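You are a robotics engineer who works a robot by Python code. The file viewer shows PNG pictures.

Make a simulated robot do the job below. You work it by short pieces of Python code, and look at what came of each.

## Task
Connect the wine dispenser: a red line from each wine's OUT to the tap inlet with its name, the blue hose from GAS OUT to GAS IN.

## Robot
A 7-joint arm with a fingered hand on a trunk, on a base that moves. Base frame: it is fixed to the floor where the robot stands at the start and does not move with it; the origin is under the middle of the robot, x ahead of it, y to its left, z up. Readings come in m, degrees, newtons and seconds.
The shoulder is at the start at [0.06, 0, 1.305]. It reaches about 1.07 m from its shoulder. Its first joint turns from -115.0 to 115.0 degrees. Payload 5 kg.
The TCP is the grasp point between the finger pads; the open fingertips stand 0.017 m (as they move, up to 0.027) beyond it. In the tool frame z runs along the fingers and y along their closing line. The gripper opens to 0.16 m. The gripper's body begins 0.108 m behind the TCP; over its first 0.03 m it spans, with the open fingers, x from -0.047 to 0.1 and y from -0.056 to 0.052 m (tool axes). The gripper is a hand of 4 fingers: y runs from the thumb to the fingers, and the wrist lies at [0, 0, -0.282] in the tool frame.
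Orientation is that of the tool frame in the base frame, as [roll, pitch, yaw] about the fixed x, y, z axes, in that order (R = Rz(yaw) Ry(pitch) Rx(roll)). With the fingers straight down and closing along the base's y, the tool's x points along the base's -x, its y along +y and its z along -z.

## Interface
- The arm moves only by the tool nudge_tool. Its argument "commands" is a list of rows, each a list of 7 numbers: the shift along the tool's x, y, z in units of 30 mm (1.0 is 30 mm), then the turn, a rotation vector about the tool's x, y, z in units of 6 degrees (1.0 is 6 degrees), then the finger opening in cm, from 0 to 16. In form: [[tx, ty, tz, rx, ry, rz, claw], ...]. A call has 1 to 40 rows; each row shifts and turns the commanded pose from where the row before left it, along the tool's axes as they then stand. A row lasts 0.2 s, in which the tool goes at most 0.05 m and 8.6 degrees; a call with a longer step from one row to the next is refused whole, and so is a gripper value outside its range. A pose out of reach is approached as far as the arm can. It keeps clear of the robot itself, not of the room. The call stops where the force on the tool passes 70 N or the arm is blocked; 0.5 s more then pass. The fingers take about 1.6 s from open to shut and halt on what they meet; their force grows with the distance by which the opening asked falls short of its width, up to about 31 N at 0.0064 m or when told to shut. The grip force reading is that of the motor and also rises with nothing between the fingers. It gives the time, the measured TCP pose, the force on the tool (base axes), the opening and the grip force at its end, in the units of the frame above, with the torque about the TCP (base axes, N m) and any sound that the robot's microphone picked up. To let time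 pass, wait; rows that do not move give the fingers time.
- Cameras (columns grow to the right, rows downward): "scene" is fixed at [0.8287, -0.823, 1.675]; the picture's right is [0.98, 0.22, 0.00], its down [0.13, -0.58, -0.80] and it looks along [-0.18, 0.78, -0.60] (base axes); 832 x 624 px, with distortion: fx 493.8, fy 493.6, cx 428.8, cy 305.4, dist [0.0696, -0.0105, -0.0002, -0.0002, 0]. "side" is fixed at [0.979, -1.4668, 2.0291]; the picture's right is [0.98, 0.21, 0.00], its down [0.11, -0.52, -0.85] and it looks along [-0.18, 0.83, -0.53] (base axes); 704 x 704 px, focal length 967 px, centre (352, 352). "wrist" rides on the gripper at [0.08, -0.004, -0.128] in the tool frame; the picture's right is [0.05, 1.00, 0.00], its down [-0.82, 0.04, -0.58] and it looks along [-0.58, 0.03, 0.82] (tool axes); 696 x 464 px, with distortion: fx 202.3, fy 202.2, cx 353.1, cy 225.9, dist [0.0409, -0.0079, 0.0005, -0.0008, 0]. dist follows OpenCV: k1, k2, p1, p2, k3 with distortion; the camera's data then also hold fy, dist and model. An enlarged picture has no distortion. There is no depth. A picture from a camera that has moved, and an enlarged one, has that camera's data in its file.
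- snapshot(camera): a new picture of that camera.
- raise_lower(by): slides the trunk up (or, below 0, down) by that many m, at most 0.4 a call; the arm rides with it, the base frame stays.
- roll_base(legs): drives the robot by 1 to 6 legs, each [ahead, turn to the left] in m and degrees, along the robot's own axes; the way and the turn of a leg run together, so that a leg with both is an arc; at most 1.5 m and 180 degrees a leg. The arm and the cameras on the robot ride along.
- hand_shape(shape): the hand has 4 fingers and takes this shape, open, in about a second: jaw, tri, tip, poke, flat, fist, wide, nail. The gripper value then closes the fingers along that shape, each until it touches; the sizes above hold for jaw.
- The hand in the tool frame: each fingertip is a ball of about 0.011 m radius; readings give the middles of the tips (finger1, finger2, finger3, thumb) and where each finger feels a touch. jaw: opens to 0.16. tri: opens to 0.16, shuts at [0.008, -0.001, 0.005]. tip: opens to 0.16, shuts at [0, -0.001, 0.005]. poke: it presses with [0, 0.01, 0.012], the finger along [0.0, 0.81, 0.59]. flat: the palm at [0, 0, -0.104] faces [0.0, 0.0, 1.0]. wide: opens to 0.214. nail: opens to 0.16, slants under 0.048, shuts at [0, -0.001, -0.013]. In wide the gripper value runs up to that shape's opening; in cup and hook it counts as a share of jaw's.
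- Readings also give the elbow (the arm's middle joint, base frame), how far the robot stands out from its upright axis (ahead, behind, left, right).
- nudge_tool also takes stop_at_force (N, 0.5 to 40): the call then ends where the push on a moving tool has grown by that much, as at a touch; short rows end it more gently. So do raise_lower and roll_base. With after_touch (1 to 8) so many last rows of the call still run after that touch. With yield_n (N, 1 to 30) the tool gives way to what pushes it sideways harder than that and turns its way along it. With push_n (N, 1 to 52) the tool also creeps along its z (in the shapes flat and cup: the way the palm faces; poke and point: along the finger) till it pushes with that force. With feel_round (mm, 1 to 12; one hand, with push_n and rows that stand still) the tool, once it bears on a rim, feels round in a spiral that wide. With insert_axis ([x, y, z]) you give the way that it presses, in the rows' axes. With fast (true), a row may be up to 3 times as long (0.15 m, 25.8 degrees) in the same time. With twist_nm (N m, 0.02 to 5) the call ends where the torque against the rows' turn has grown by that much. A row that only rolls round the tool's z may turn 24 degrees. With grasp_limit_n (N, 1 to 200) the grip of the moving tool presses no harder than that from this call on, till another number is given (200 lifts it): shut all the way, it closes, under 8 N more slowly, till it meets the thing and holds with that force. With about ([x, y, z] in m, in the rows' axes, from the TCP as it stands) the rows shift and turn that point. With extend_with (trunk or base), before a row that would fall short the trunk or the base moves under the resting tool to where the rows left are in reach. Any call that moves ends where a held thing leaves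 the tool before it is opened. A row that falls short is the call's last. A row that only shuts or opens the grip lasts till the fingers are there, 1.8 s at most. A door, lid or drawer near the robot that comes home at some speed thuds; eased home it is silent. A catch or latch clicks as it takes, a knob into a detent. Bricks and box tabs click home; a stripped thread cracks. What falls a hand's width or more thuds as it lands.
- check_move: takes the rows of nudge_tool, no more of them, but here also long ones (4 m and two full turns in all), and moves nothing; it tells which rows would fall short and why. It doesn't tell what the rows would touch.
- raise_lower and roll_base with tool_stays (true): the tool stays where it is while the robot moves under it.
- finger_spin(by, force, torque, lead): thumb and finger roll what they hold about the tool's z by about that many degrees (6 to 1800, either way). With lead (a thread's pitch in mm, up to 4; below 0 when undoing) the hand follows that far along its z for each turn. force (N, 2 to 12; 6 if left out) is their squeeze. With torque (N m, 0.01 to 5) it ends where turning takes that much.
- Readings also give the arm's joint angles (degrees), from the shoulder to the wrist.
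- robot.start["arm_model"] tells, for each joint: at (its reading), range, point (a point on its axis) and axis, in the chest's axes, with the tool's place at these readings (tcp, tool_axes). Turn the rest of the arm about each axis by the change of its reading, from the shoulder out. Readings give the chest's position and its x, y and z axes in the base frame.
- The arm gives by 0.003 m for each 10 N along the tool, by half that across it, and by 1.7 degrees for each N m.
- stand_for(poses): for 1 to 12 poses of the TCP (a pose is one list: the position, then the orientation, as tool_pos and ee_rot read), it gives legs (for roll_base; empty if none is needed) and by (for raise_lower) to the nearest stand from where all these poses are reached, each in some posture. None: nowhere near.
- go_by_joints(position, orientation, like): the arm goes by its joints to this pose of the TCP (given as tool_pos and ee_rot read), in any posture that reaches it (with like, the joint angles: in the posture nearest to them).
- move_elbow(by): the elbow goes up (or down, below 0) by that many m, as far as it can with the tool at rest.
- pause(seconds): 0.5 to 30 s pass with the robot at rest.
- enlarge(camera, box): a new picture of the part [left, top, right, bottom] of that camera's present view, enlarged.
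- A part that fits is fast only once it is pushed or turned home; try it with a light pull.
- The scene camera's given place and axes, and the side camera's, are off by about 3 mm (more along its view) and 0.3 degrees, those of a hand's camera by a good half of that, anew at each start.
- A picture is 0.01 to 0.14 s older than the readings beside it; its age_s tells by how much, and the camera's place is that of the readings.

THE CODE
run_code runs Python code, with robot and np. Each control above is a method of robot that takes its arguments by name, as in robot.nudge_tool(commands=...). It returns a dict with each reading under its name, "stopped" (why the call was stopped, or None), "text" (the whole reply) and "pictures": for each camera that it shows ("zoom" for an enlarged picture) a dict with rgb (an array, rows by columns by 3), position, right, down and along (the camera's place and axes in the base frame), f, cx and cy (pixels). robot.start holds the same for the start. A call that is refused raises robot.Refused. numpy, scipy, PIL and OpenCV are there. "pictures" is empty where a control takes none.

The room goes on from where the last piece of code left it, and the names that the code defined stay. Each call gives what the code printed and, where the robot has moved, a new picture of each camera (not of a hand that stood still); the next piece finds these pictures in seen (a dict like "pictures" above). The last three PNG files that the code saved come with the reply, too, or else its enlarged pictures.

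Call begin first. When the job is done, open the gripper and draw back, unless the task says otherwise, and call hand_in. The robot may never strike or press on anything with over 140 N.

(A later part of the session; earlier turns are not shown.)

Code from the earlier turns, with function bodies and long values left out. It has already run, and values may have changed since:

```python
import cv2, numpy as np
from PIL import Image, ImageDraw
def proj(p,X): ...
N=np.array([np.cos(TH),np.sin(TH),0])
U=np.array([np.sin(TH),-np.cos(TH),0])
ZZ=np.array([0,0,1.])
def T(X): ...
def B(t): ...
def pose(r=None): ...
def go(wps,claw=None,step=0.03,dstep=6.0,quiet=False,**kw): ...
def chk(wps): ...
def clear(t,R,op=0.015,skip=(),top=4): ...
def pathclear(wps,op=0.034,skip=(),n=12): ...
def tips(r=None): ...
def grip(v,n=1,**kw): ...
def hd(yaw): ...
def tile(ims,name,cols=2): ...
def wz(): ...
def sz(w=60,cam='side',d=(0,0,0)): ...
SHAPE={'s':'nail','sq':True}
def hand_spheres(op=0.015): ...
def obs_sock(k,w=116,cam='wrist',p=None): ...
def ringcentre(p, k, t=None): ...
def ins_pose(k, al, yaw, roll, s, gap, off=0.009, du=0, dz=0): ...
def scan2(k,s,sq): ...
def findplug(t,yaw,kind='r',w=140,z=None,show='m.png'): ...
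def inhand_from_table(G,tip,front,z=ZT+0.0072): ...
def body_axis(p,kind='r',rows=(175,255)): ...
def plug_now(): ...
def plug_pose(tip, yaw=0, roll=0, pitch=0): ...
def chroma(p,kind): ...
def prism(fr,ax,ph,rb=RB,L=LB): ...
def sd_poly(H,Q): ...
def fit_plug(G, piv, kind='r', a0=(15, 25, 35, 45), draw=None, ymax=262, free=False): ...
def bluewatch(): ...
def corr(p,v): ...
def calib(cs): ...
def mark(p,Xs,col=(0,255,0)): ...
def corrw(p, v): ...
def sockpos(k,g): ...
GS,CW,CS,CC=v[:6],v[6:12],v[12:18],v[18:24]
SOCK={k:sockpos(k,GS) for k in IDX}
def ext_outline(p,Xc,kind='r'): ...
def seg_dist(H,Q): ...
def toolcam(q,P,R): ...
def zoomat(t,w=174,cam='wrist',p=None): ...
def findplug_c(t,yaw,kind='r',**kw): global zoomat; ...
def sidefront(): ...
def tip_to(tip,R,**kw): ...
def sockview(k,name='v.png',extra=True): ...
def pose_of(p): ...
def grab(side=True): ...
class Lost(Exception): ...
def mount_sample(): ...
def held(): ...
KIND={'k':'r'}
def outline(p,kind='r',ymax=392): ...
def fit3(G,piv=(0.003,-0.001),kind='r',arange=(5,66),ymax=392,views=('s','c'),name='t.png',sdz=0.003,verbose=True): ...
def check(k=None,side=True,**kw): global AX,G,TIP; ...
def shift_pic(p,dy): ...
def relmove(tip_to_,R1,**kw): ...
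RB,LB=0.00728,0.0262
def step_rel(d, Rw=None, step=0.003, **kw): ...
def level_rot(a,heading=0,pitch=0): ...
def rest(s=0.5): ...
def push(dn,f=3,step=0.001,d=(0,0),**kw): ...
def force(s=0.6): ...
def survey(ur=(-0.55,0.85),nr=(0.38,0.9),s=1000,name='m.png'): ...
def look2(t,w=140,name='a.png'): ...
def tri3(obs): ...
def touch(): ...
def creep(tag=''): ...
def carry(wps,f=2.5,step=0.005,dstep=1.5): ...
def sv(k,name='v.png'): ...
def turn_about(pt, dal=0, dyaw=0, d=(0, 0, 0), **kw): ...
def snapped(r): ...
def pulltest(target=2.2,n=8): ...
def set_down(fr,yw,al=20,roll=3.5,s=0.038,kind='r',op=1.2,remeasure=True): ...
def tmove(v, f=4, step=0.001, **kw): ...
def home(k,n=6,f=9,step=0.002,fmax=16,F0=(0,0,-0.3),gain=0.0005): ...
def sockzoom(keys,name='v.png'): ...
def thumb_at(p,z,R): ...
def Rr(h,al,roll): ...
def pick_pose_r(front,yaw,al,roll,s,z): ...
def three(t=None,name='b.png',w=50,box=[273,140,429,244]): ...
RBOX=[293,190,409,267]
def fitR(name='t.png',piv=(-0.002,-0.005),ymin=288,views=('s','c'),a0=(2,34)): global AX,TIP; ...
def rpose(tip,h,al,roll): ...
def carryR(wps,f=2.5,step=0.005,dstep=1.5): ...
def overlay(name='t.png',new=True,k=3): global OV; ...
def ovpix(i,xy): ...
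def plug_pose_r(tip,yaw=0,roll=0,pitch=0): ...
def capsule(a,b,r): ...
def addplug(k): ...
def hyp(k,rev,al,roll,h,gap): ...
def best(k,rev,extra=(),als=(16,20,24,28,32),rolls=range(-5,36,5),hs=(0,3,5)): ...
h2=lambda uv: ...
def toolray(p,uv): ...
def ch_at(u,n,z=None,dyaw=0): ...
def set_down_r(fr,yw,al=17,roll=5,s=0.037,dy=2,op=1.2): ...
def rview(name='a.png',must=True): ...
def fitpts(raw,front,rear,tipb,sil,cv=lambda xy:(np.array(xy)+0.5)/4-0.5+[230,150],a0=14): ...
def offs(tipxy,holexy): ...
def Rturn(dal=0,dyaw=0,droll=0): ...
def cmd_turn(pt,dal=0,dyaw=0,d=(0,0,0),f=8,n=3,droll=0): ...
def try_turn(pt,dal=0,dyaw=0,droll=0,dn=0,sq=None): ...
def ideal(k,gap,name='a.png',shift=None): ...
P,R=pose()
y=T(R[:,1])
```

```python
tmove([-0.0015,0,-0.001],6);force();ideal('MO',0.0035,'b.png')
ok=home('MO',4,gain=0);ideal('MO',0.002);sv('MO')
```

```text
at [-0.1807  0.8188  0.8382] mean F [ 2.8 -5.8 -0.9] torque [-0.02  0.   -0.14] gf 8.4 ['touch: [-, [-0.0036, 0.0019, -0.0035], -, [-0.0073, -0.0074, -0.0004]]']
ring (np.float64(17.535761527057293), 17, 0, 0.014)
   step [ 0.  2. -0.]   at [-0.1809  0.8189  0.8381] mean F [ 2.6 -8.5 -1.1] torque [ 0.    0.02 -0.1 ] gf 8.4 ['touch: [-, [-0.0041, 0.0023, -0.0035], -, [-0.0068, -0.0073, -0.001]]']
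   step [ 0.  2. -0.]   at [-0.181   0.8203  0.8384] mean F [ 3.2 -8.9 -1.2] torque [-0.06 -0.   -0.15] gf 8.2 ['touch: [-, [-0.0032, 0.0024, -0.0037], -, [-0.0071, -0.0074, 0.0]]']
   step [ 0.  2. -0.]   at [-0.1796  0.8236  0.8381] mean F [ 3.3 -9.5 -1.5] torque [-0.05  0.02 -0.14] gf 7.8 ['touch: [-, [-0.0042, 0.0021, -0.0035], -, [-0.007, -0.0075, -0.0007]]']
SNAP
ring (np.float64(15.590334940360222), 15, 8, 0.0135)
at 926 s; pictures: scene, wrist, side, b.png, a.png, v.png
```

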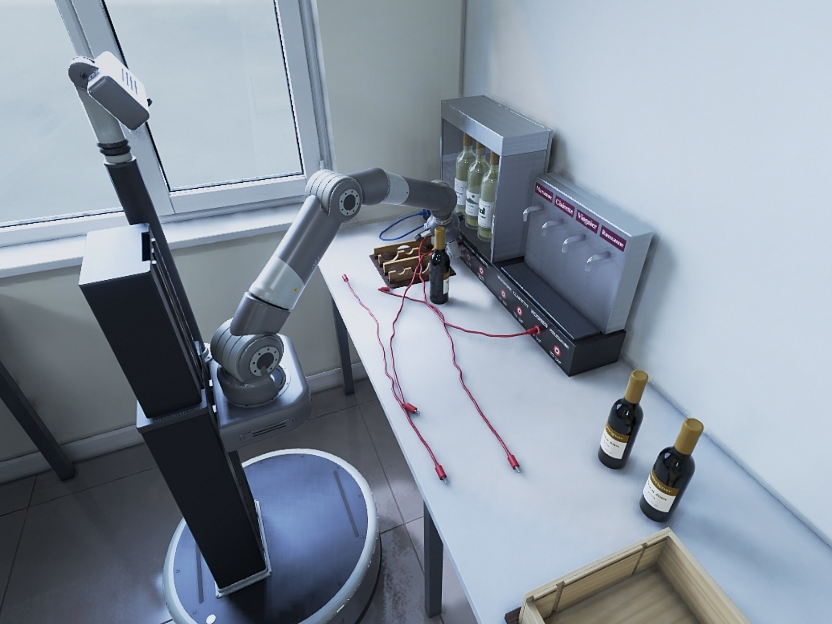

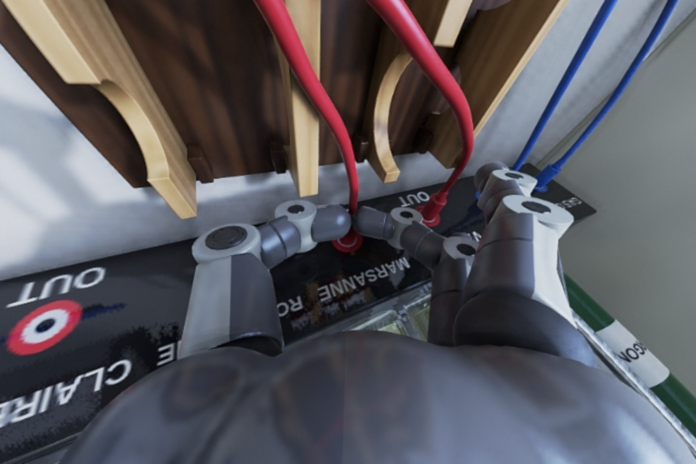

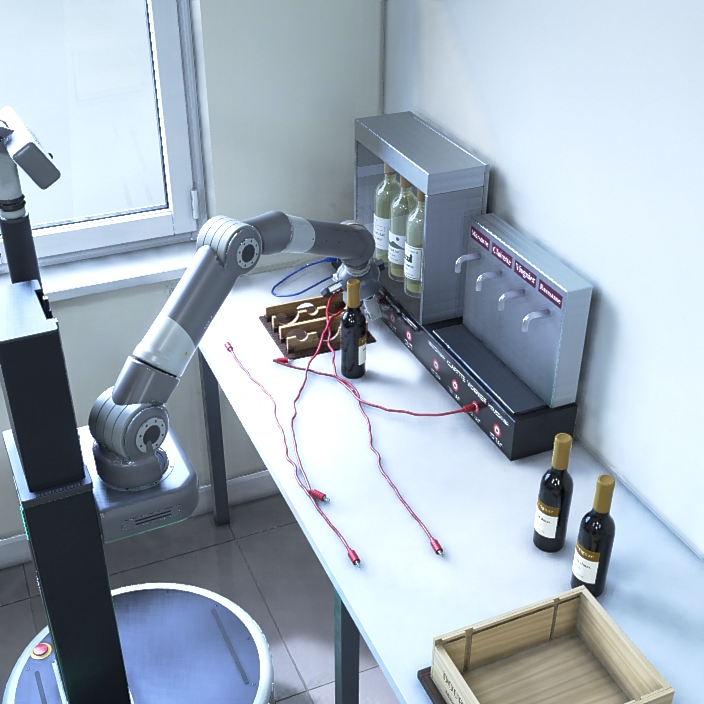

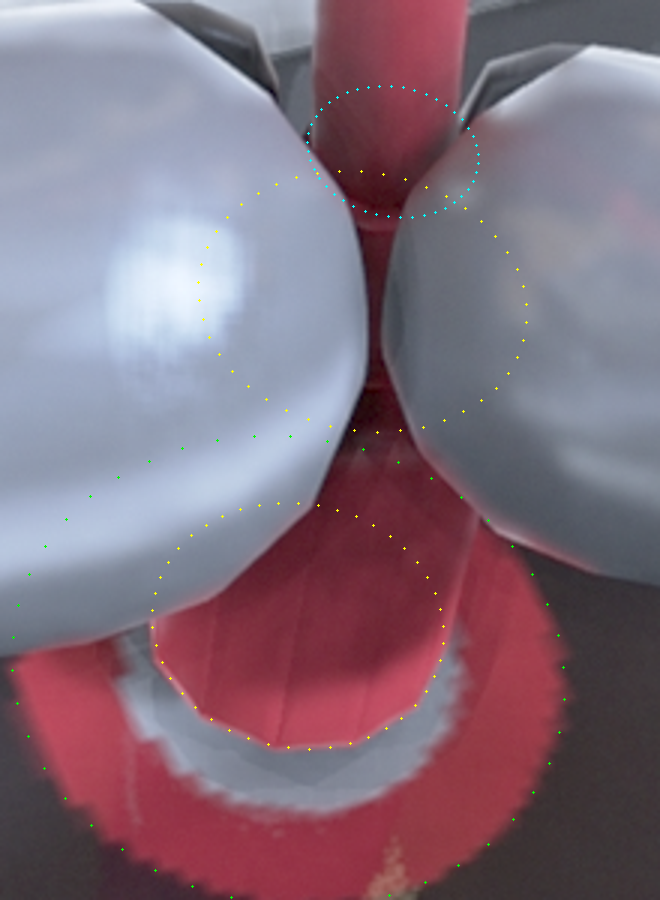

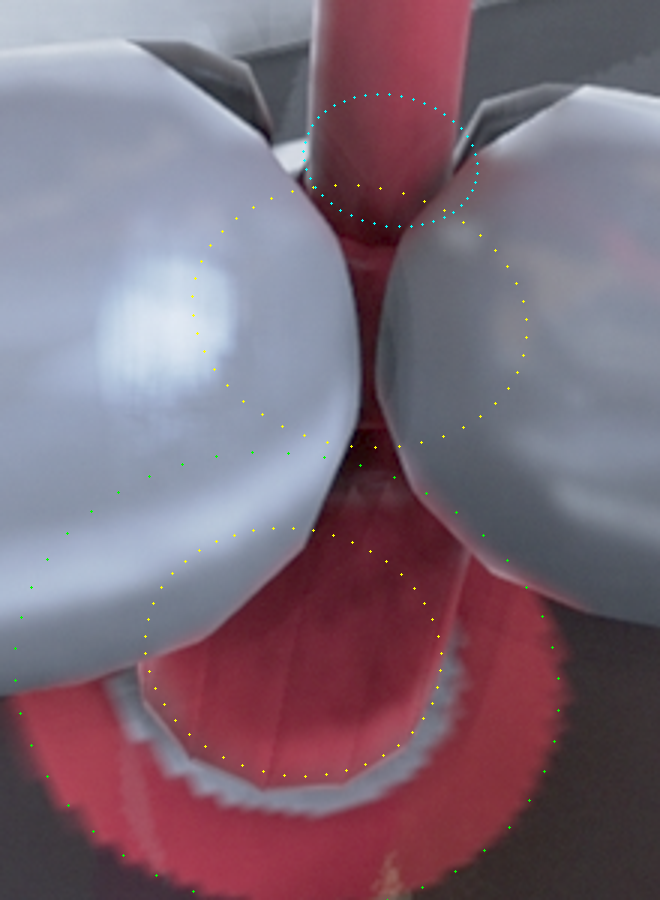

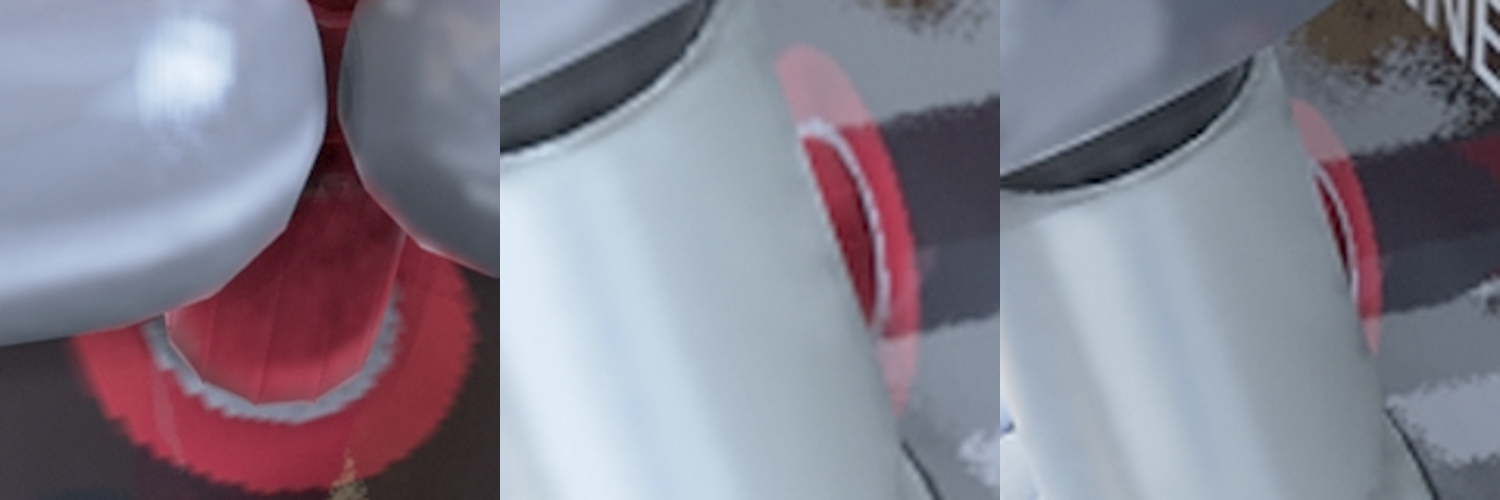

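```python
def finish(k,sh=(0,0)):
    tmove([0,0.001,0],6);F=force()
    tmove([sh[0],F[1]*0.00042,sh[1]],20);force()
    pulltest(1.8);sv(k)
    F=force();tmove([0,F[1]*0.0004,0],5);force()
    P,R=pose();old=SHAPE['sq'];SHAPE['sq']=False;z=T(R[:,2])
    for s in (0,0.01,0.02): print(s,clear(T(P)-z*s,R,0.011),clear(T(P)+[0,0,s],R,0.011))
    SHAPE['sq']=old
finish('MO',(0.001,-0.0005))
```

```text
at [-0.1822  0.8236  0.8366] mean F [  3.  -13.   -0.9] torque [ 0.02 -0.01 -0.17] gf 8.0 ['touch: [-, [-0.004, 0.002, -0.0026], -, [-0.0077, -0.0082, -0.0021]]']
   at [-0.1796  0.8216  0.8379] mean F [-0.1  1.7  1. ] torque [-0.03 -0.02  0.02] gf 6.8 ['touch: [-, [-0.0051, 0.0026, -0.0008], -, [-0.0077, -0.0053, -0.0021]]']
   at [-0.1795  0.8215  0.8378] mean F [0.7 2.8 0.9] torque [-0.02  0.01 -0.02] gf 8.2 ['touch: [-, [-0.0049, 0.0037, -0.001], -, [-0.0072, -0.0056, -0.0013]]']
   at [-0.1795  0.8215  0.8378] mean F [0.6 2.4 0.7] torque [ 0.   -0.01 -0.03] gf 7.7 ['touch: [-, [-0.0057, 0.0034, -0.0009], -, [-0.0076, -0.0049, -0.0008]]']
   at [-0.1796  0.8215  0.8379] mean F [ 0.5 -2.2  0. ] torque [-0.01 -0.02 -0.06] gf 8.1 ['touch: [-, [-0.0051, 0.0021, -0.001], -, [-0.0067, -0.0049, -0.0005]]']
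0 [(8.4, 'cab', 'box'), (9.2, 'board4', 'thumb'), (15.0, 'board2', 'f2'), (16.1, 'board3', 'thumb')] [(8.4, 'cab', 'box'), (9.2, 'board4', 'thumb'), (15.0, 'board2', 'f2'), (16.1, 'board3', 'thumb')]
0.01 [(11.4, 'cab', 'box'), (11.5, 'board4', 'thumb'), (13.4, 'board3', 'thumb'), (17.9, 'board2', 'f2')] [(8.4, 'cab', 'box'), (15.7, 'board4', 'thumb'), (16.2, 'board3', 'thumb'), (20.2, 'board2', 'f2')]
0.02 [(13.4, 'board3', 'thumb'), (14.4, 'cab', 'box'), (14.6, 'board4', 'thumb'), (23.5, 'board2', 'f2')] [(8.4, 'cab', 'box'), (18.6, 'board3', 'thumb'), (22.8, 'board4', 'thumb'), (23.4, 'panel', 'thumb')]
at 932 s; pictures: scene, wrist, side, v.png
```

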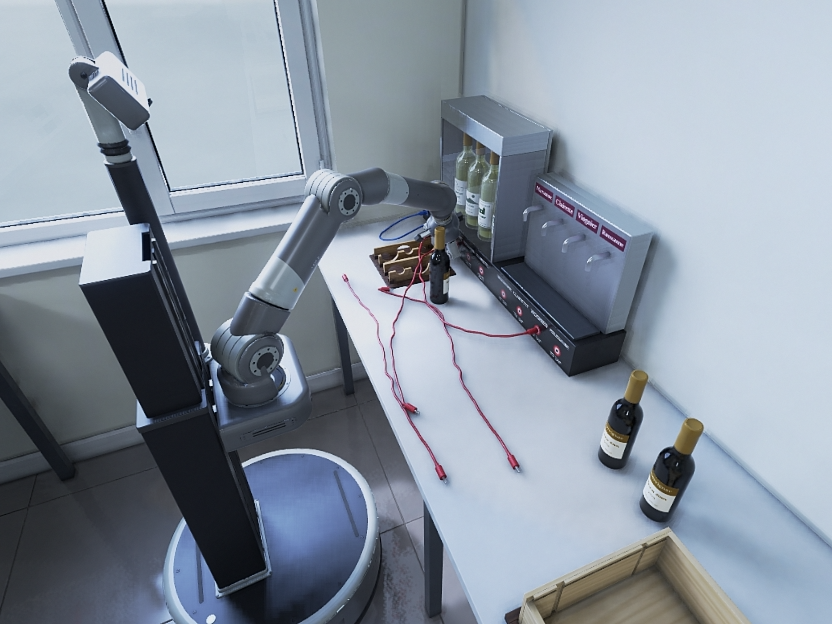

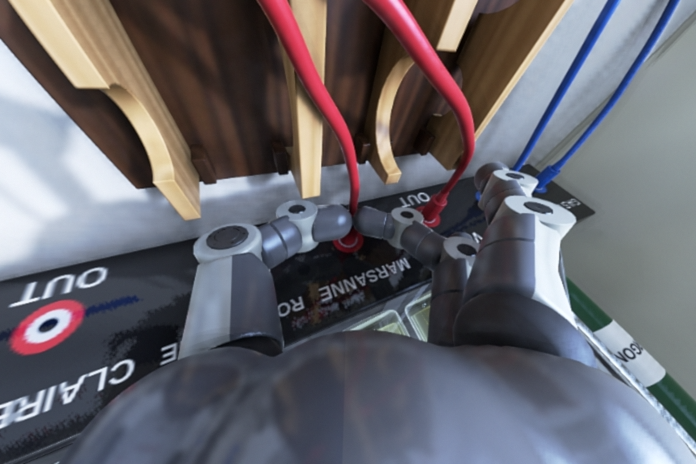

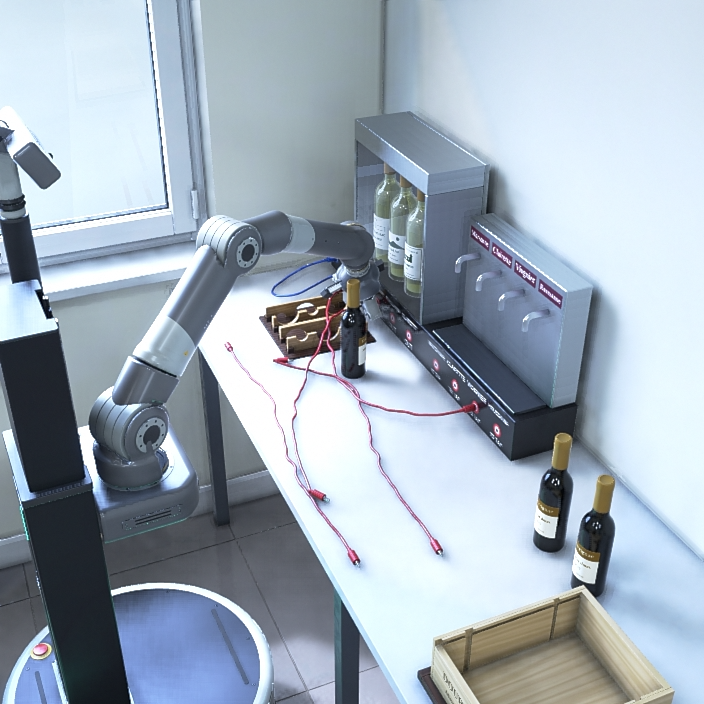

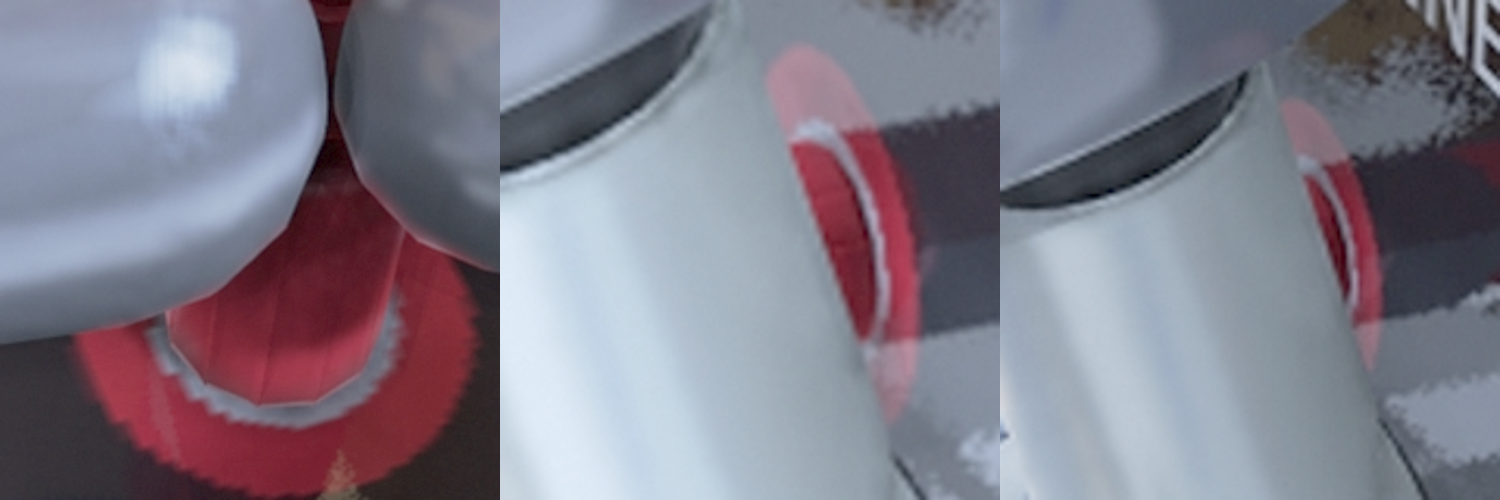

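```python
def release(k,back=(0,-0.03,0.04)):
    tmove([0,0.004,0],9);F=force();tmove([0,(F[1]+2.5)*0.0004,0],20);force()
    grip(1.1,3);force();SHAPE['sq']=False
    P,R=pose();z=T(R[:,2])
    r=tmove(-z*0.02,3,step=0.0015);force()
    if r['stopped']: raise Lost('bumped')
    r=tmove(back,3,step=0.004);addplug(k)
release('MO',(-0.005,-0.03,0.04))
w=[(np.array([-0.19,0.70,0.97]),Rr(15,15,10)),(np.array([-0.16,0.55,1.0]),Rr(40,15,5))];pathclear(w,0.011)
go(w,step=0.015,dstep=3,stop_at_force=5)
sockzoom(['GI','VO','MO','VT']);survey()
```

```text
at [-0.1801  0.8238  0.8387] mean F [ 2.4 -9.5  0.1] torque [-0.    0.03 -0.06] gf 7.9 ['touch: [-, [-0.0006, 0.003, -0.0004], -, [-0.0046, -0.006, -0.0029]]']
   at [-0.1807  0.8235  0.8383] mean F [-0.4  0.7  2.4] torque [-0.04 -0.02  0.03] gf 7.9 ['touch: [-, [-0.0014, 0.0027, -0.001], -, [-0.0018, -0.004, -0.0021]]']
t 937.6 stop: None | T [-0.1796  0.824   0.8374] z [-0.4239  0.3057 -0.8526] x [-0.0413 -0.9469 -0.319 ] | F [ 0.2  0.3 -0.3] open 0.0107 gf 0.0 q [-25.5, 41.8, -0.9, 73.3, 11.7, 44.9, -91.5]
    mean force: [0.0, 0.02, 0.49]
   at [-0.1796  0.824   0.8374] mean F [-0.3  0.2 -0. ] torque [0.03 0.03 0.01] gf 0.0 []
   at [-0.1703  0.8188  0.8544] mean F [0.1 0.1 0.5] torque [-0.02  0.   -0.02] gf 0.0 []
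clear [(35.9, 'board3', 'thumb'), (117.5, 'cab', 'box')]
t 956.5 stop: None | T [-0.1621  0.5515  0.9989] z [-0.2311  0.1457 -0.962 ] x [ 0.6    -0.757  -0.2588] | F [-0.4 -0.6  0.3] open 0.0109 gf 0.1 q [-41.2, 9.4, -0.3, 94.0, -15.4, 72.4, -108.0]
at 957 s; pictures: scene, wrist, side, v.png, m.png
```

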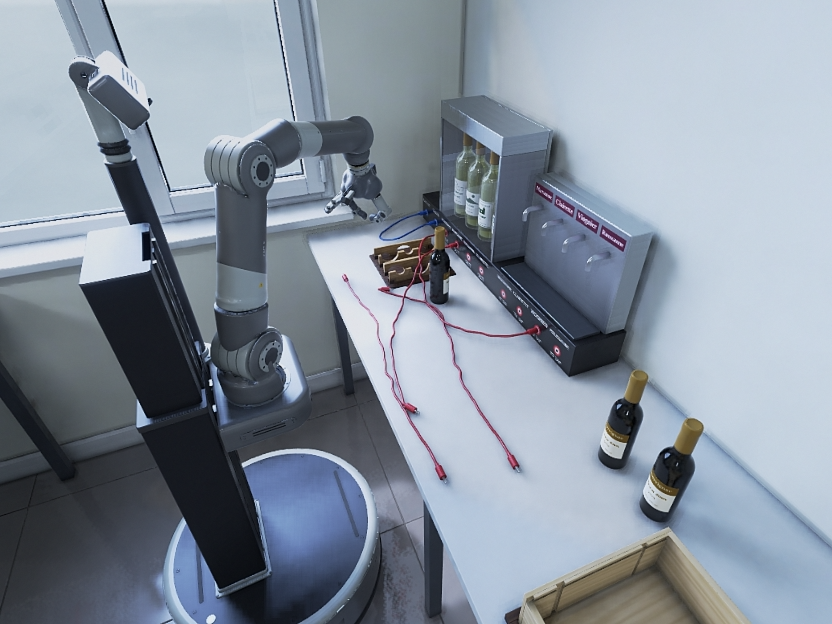

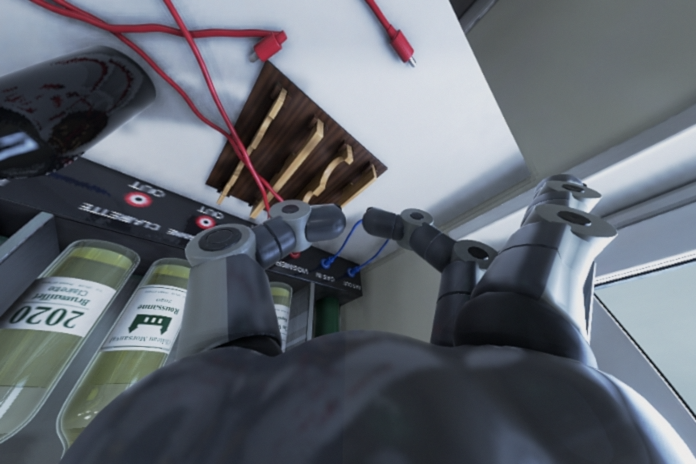

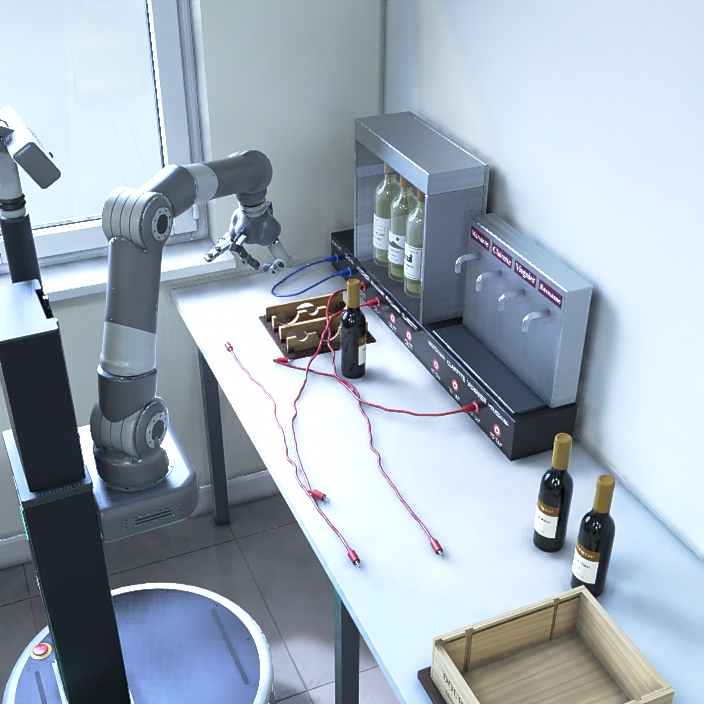

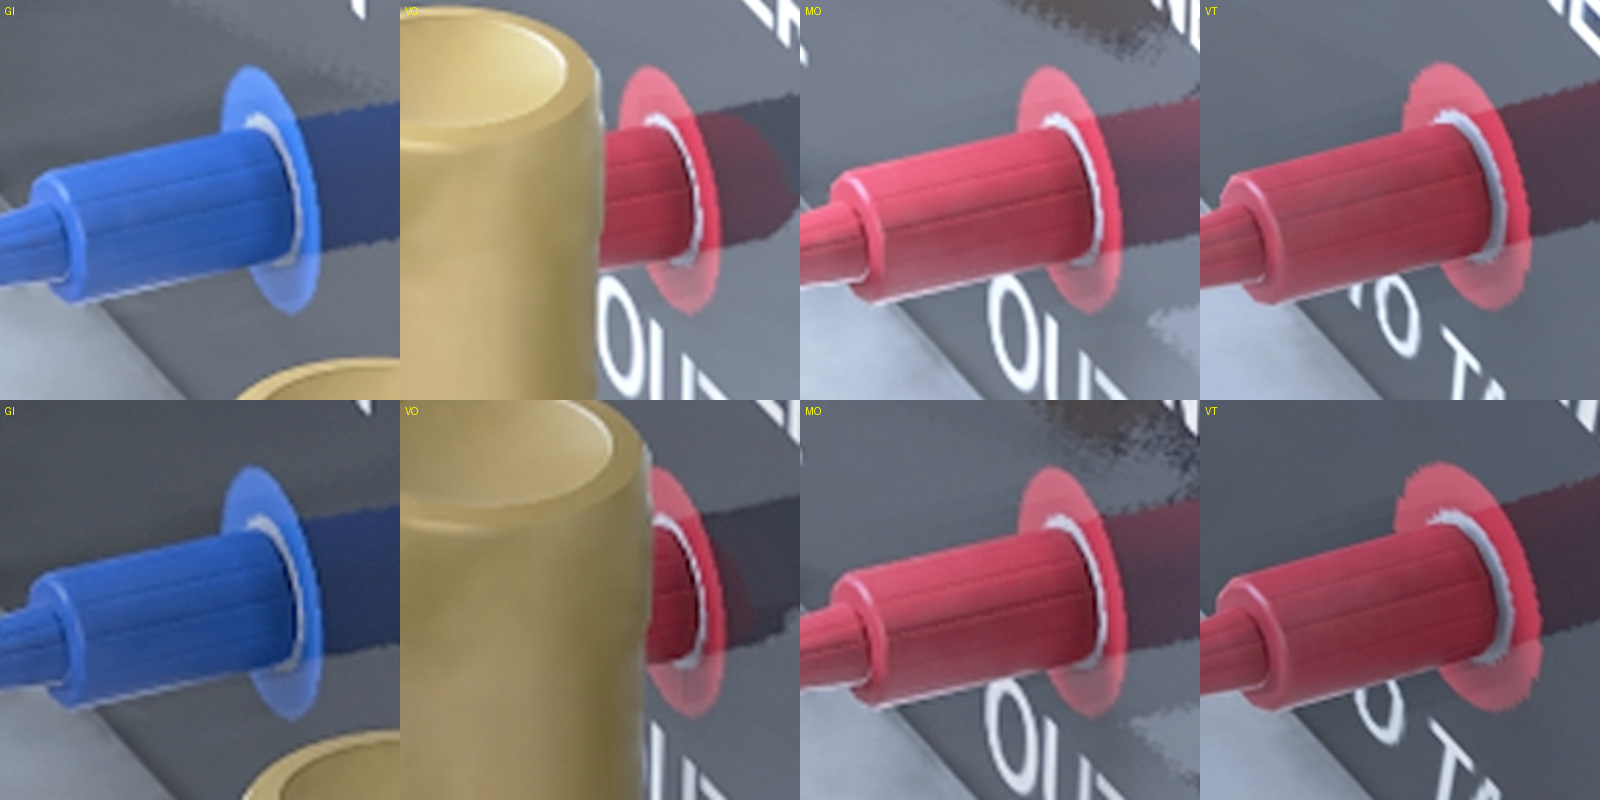

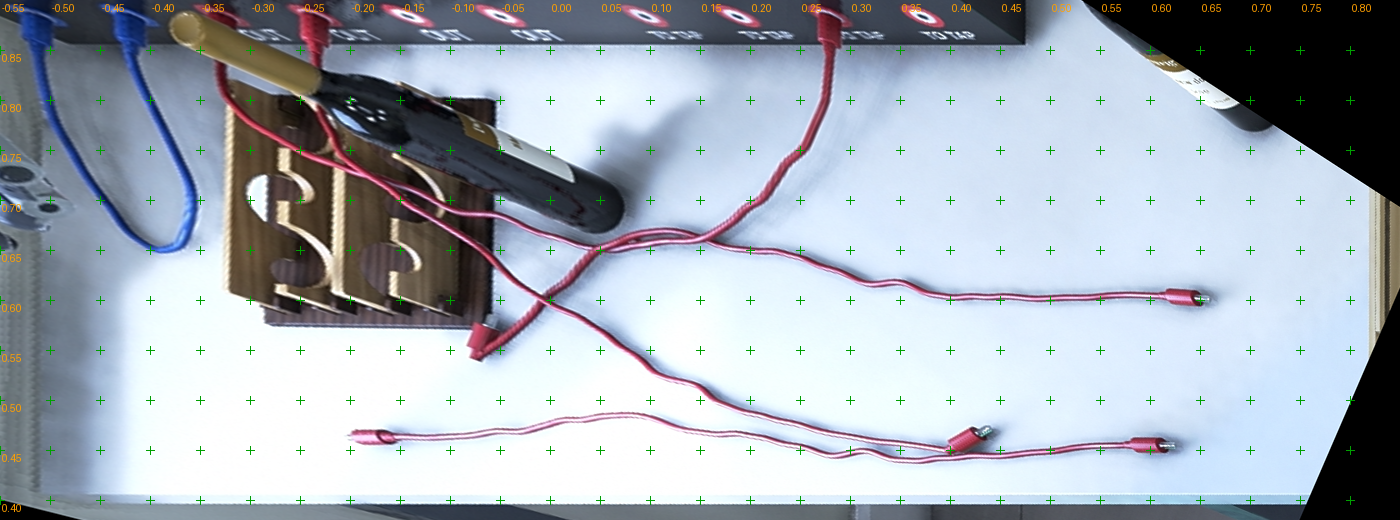

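```python
fr,yw=np.array([0.647,0.603]),-91.
t,R=pick_pose_r(fr,yw,18,5,-0.005,0.875)
W=[(np.array([0.05,0.50,1.02]),Rr(10,10,3)),(np.array([0.35,0.55,1.0]),Rr(-40,12,3)),(np.array([0.58,0.59,0.93]),Rr(-80,17,5)),(t,R)]
pathclear(W,0.012);chk(W)
go(W,claw=1.2,step=0.02,dstep=4);rest()
o=findplug_c(fr-hd(yw)[:2]*0.013,yw,'r',w=116);print(o)
```

```text
clear [(125.3, 'bottle', 'thumb'), (99.2, 'bottle', 'f3'), (105.6, 'b2', 'f3'), (35.6, 'b2', 'f3')]
every row is in reach
fingertips at the last pose, as now bent (base frame): [[0.958, -0.088, 0.883], [0.885, -0.173, 0.879], [0.989, -0.135, 0.902], [0.857, -0.192, 0.879]]
t 966.8 stop: None | T [0.658  0.6068 0.8679] z [ 0.3111  0.0765 -0.9473] x [-0.9503  0.0382 -0.309 ] | F [ 0.8 -0.4  0.4] open 0.0115 gf 0.1 q [8.1, 27.8, -41.0, 96.0, -4.7, 54.8, -60.0]
plug front [0.6499 0.601 ] yaw -94.1 len 29.4 width 14.2
(array([0.6499, 0.601 ]), np.float64(-94.10529859438375))
at 967 s; pictures: scene, wrist, side, m.png
```

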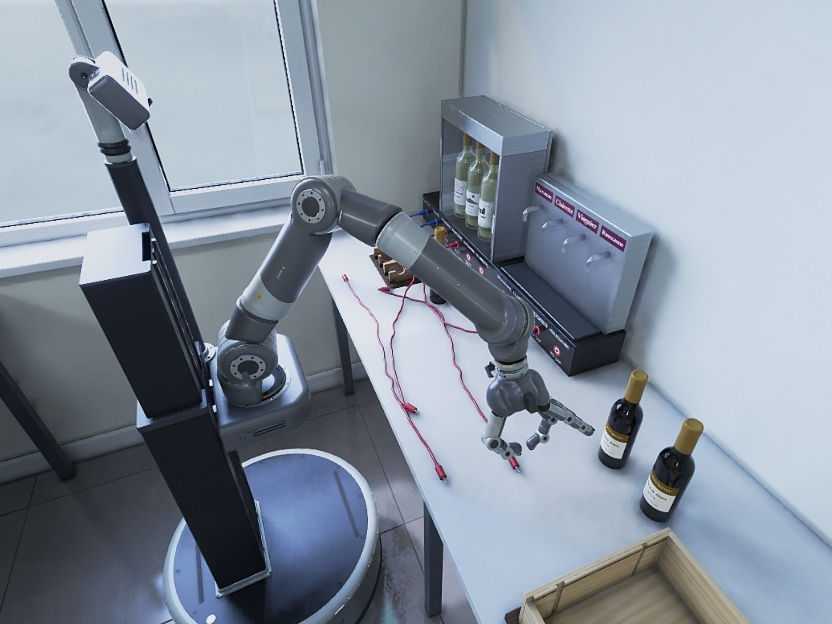

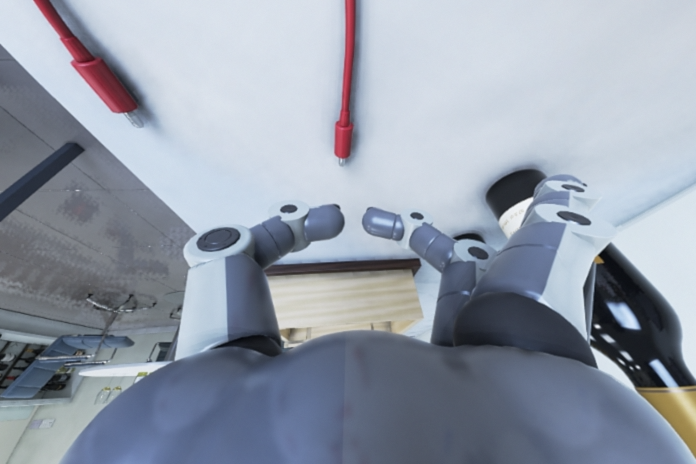

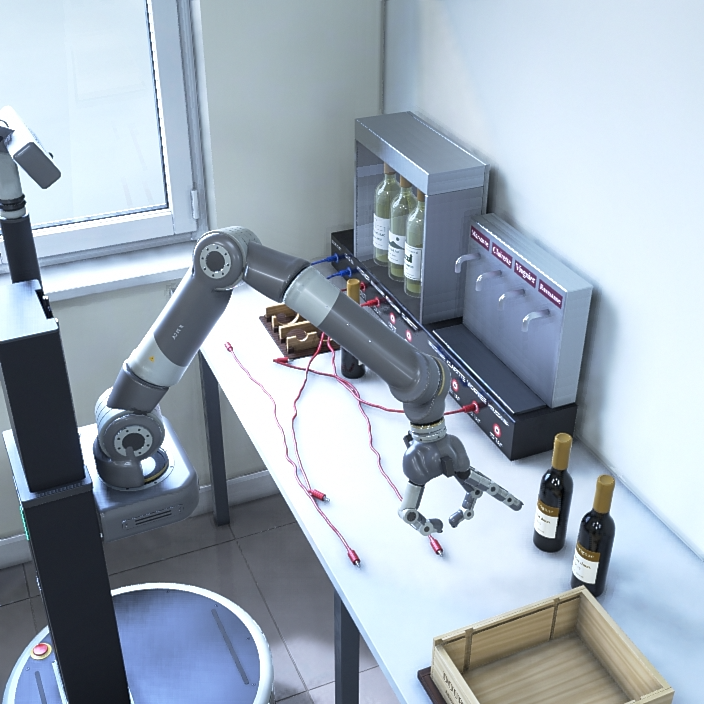

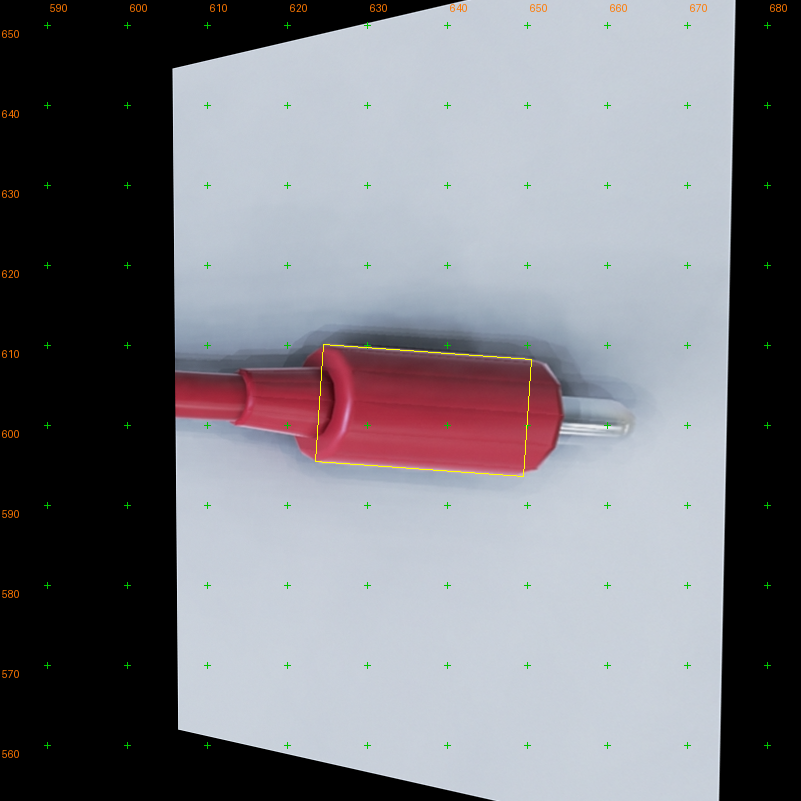

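```python
fr,yw=o
pp=set_down_r(fr,yw,al=19,roll=5,s=0.040,dy=3)
r=tmove([0,0,-0.012],2.2);force();print(tips(),pp(0.814)[0]);three(box=RBOX,name='a.png')
```

```text
clear at table [(54.1, 'b2', 'f3'), (153.9, 'b3', 'f3'), (161.3, 'panel', 'f1')]
t 973.7 stop: None | T [0.6167 0.6092 0.8086] z [ 0.3298  0.0769 -0.9409] x [-0.9439  0.0445 -0.3272] | F [-0.1 -1.   0.3] open 0.0115 gf 0.1 q [1.4, 29.2, -42.3, 105.1, -1.0, 43.6, -52.1]
t 976.5 stop: stopped in row 11: the force on the tool changed by as much as was asked; the commanded pose now lies on the row's line, as far along as the tool got | T [0.6166 0.6099 0.8018] z [ 0.3298  0.0769 -0.9409] x [-0.9439  0.0445 -0.3272] | F [-0.9  0.8  1.5] open 0.0114 gf 0.0 q [1.6, 29.8, -41.9, 105.4, -0.5, 42.7, -51.9]
    touch: [-, -, -, [0.0069, -0.0185, -0.003]] | stopped in row 11: the force on the tool changed by as much as was asked; the commanded pose now lies on the row's line, as far along as the tool got
   at [0.6165 0.6099 0.802 ] mean F [-0.   0.1  1.6] torque [-0.03  0.02 -0.01] gf 0.1 ['touch: [-, -, -, [0.0073, -0.0203, -0.0032]]']
[[0.5853 0.7334 0.8171]
 [0.6136 0.6247 0.814 ]
 [0.6421 0.7319 0.837 ]
 [0.6111 0.5903 0.8138]] [0.6143 0.6063 0.8019]
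at 977 s; pictures: scene, wrist, side, a.png
```

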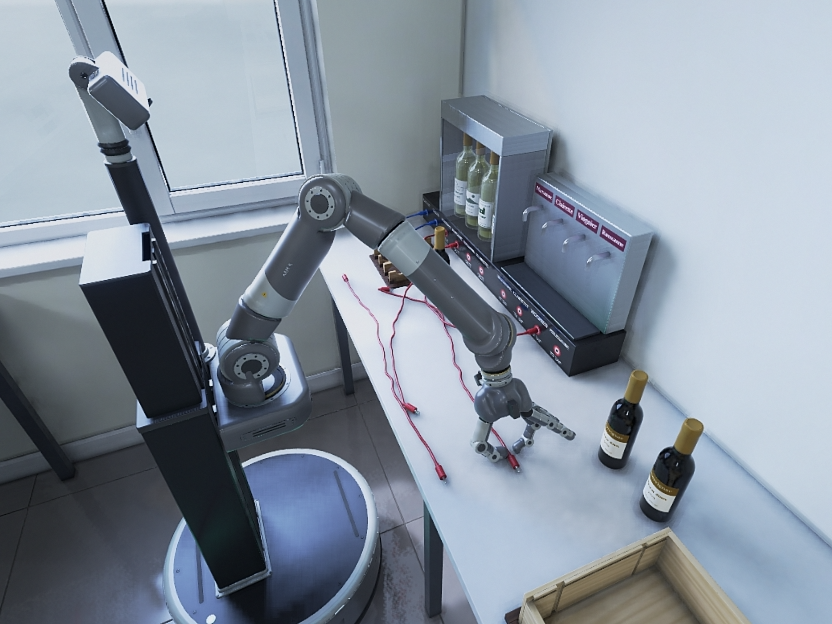

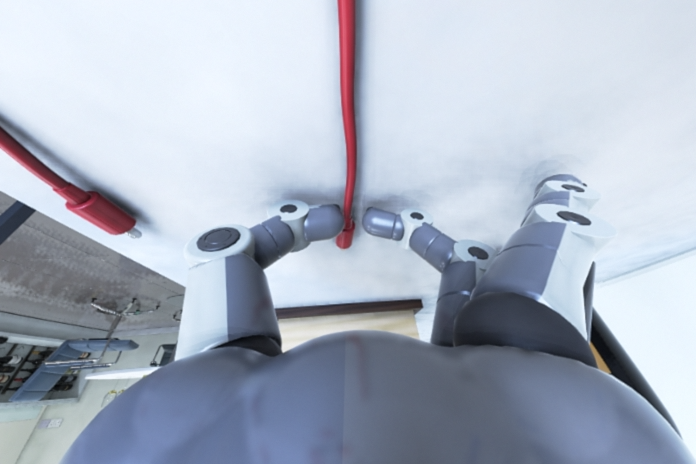

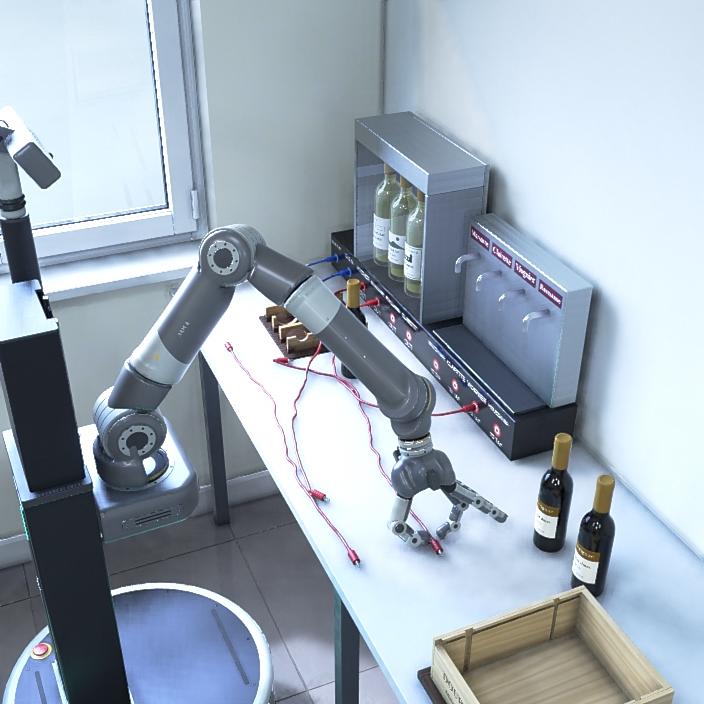

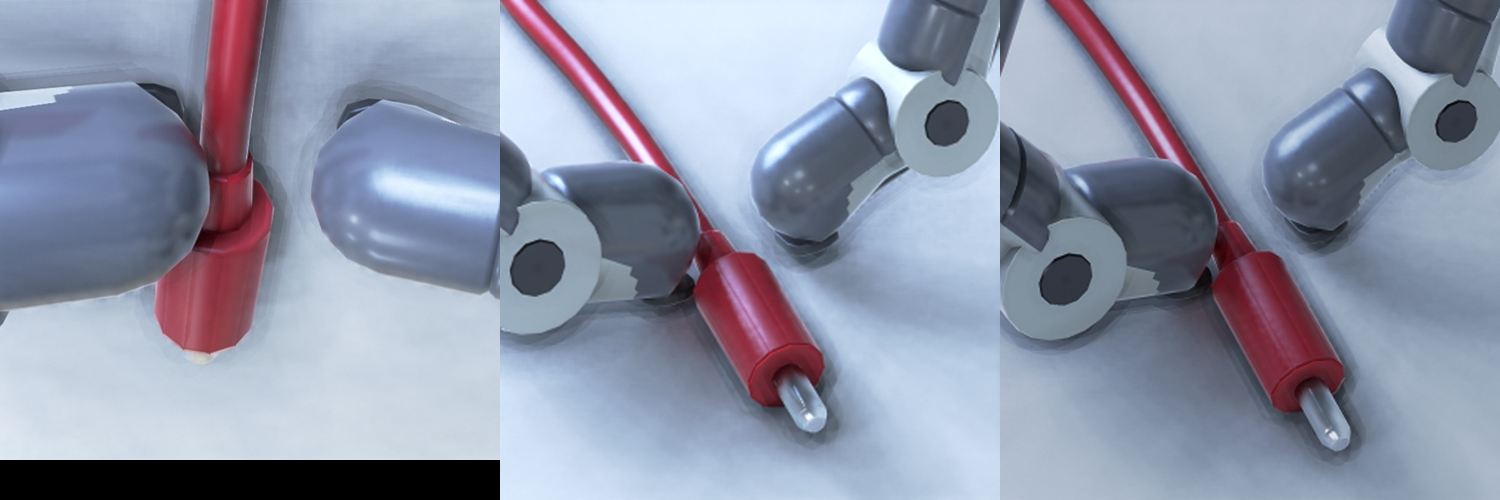

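```python
def adjust_close(yw,right=0,back=0,lift=0.010):
    if right or back:
        tmove([0,0,0.0015],4);tmove(hd(yw-90)*right-hd(yw)*back,3);tmove([0,0,-0.004],2.2);force()
    ims=[rview()]
    grip(0,3,grasp_limit_n=3);force();ims.append(rview())
    tmove([0,0,lift],4,step=0.002);force();ims.append(rview())
    tile(ims,'a.png',3);SHAPE['sq']=0.5
adjust_close(yw,0.0045,0.001)
three(box=RBOX,name='b.png')
```

```text
t 980.1 stop: stopped in row 3: the force on the tool changed by as much as was asked; the commanded pose now lies on the row's line, as far along as the tool got | T [0.6151 0.6045 0.8013] z [ 0.328   0.0776 -0.9415] x [-0.9445  0.0429 -0.3256] | F [-0.2  0.4  1.8] open 0.0118 gf 0.1 q [1.5, 29.2, -42.1, 106.2, -0.7, 42.3, -51.8]
    touch: [-, -, -, [0.0078, -0.0218, -0.003]] | stopped in row 3: the force on the tool changed by as much as was asked; the commanded pose now lies on the row's line, as far along as the tool got
   at [0.615  0.6044 0.8017] mean F [-0.2  0.1  0.7] torque [-0.01  0.02 -0.03] gf 0.1 ['touch: [-, -, -, [0.0079, -0.0202, -0.0025]]']
   F [-0.2  0.3  1. ] gf 0.1 idle y 0.124 touch: [-, -, -, [0.0079, -0.0202, -0.0025]]
t 982.4 stop: None | T [0.6146 0.6038 0.8023] z [ 0.3283  0.0822 -0.941 ] x [-0.9445  0.0445 -0.3256] | F [0.8 0.2 0.2] open 0.0009 gf 2.9 q [1.6, 29.0, -42.0, 106.4, -0.5, 42.1, -51.9]
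    mean force: [0.24, 0.21, 0.6] | touch: [[0.033, 0.1136, 0.0019], [-0.0011, 0.002, -0.0071], -, [-0.0029, -0.0051, -0.0061]]
   at [0.6146 0.6039 0.8025] mean F [-0.6  1.   1.1] torque [0.18 0.06 0.01] gf 2.9 ['touch: [[0.0336, 0.1132, 0.0019], [-0.0014, 0.0016, -0.0067], -, [-0.003, -0.0053, -0.0057]]']
   F [-1.2  1.3  2.3] gf 2.9 idle y 0.114 touch: [[0.0336, 0.1132, 0.0019], [-0.0014, 0.0016, -0.0067], -, [-0.003, -0.0053, -0.0057]]
   at [0.6141 0.6048 0.8118] mean F [-0.   0.1 -0.2] torque [ 0.   -0.03 -0.03] gf 3.0 ['touch: [-, [-0.0012, 0.0017, -0.0068], -, [-0.0033, -0.0053, -0.0059]]']
   F [1.  0.3 0.2] gf 3.0 idle y 0.112 touch: [-, [-0.0012, 0.0017, -0.0068], -, [-0.0033, -0.0053, -0.0059]]
at 985 s; pictures: scene, wrist, side, a.png, b.png
```

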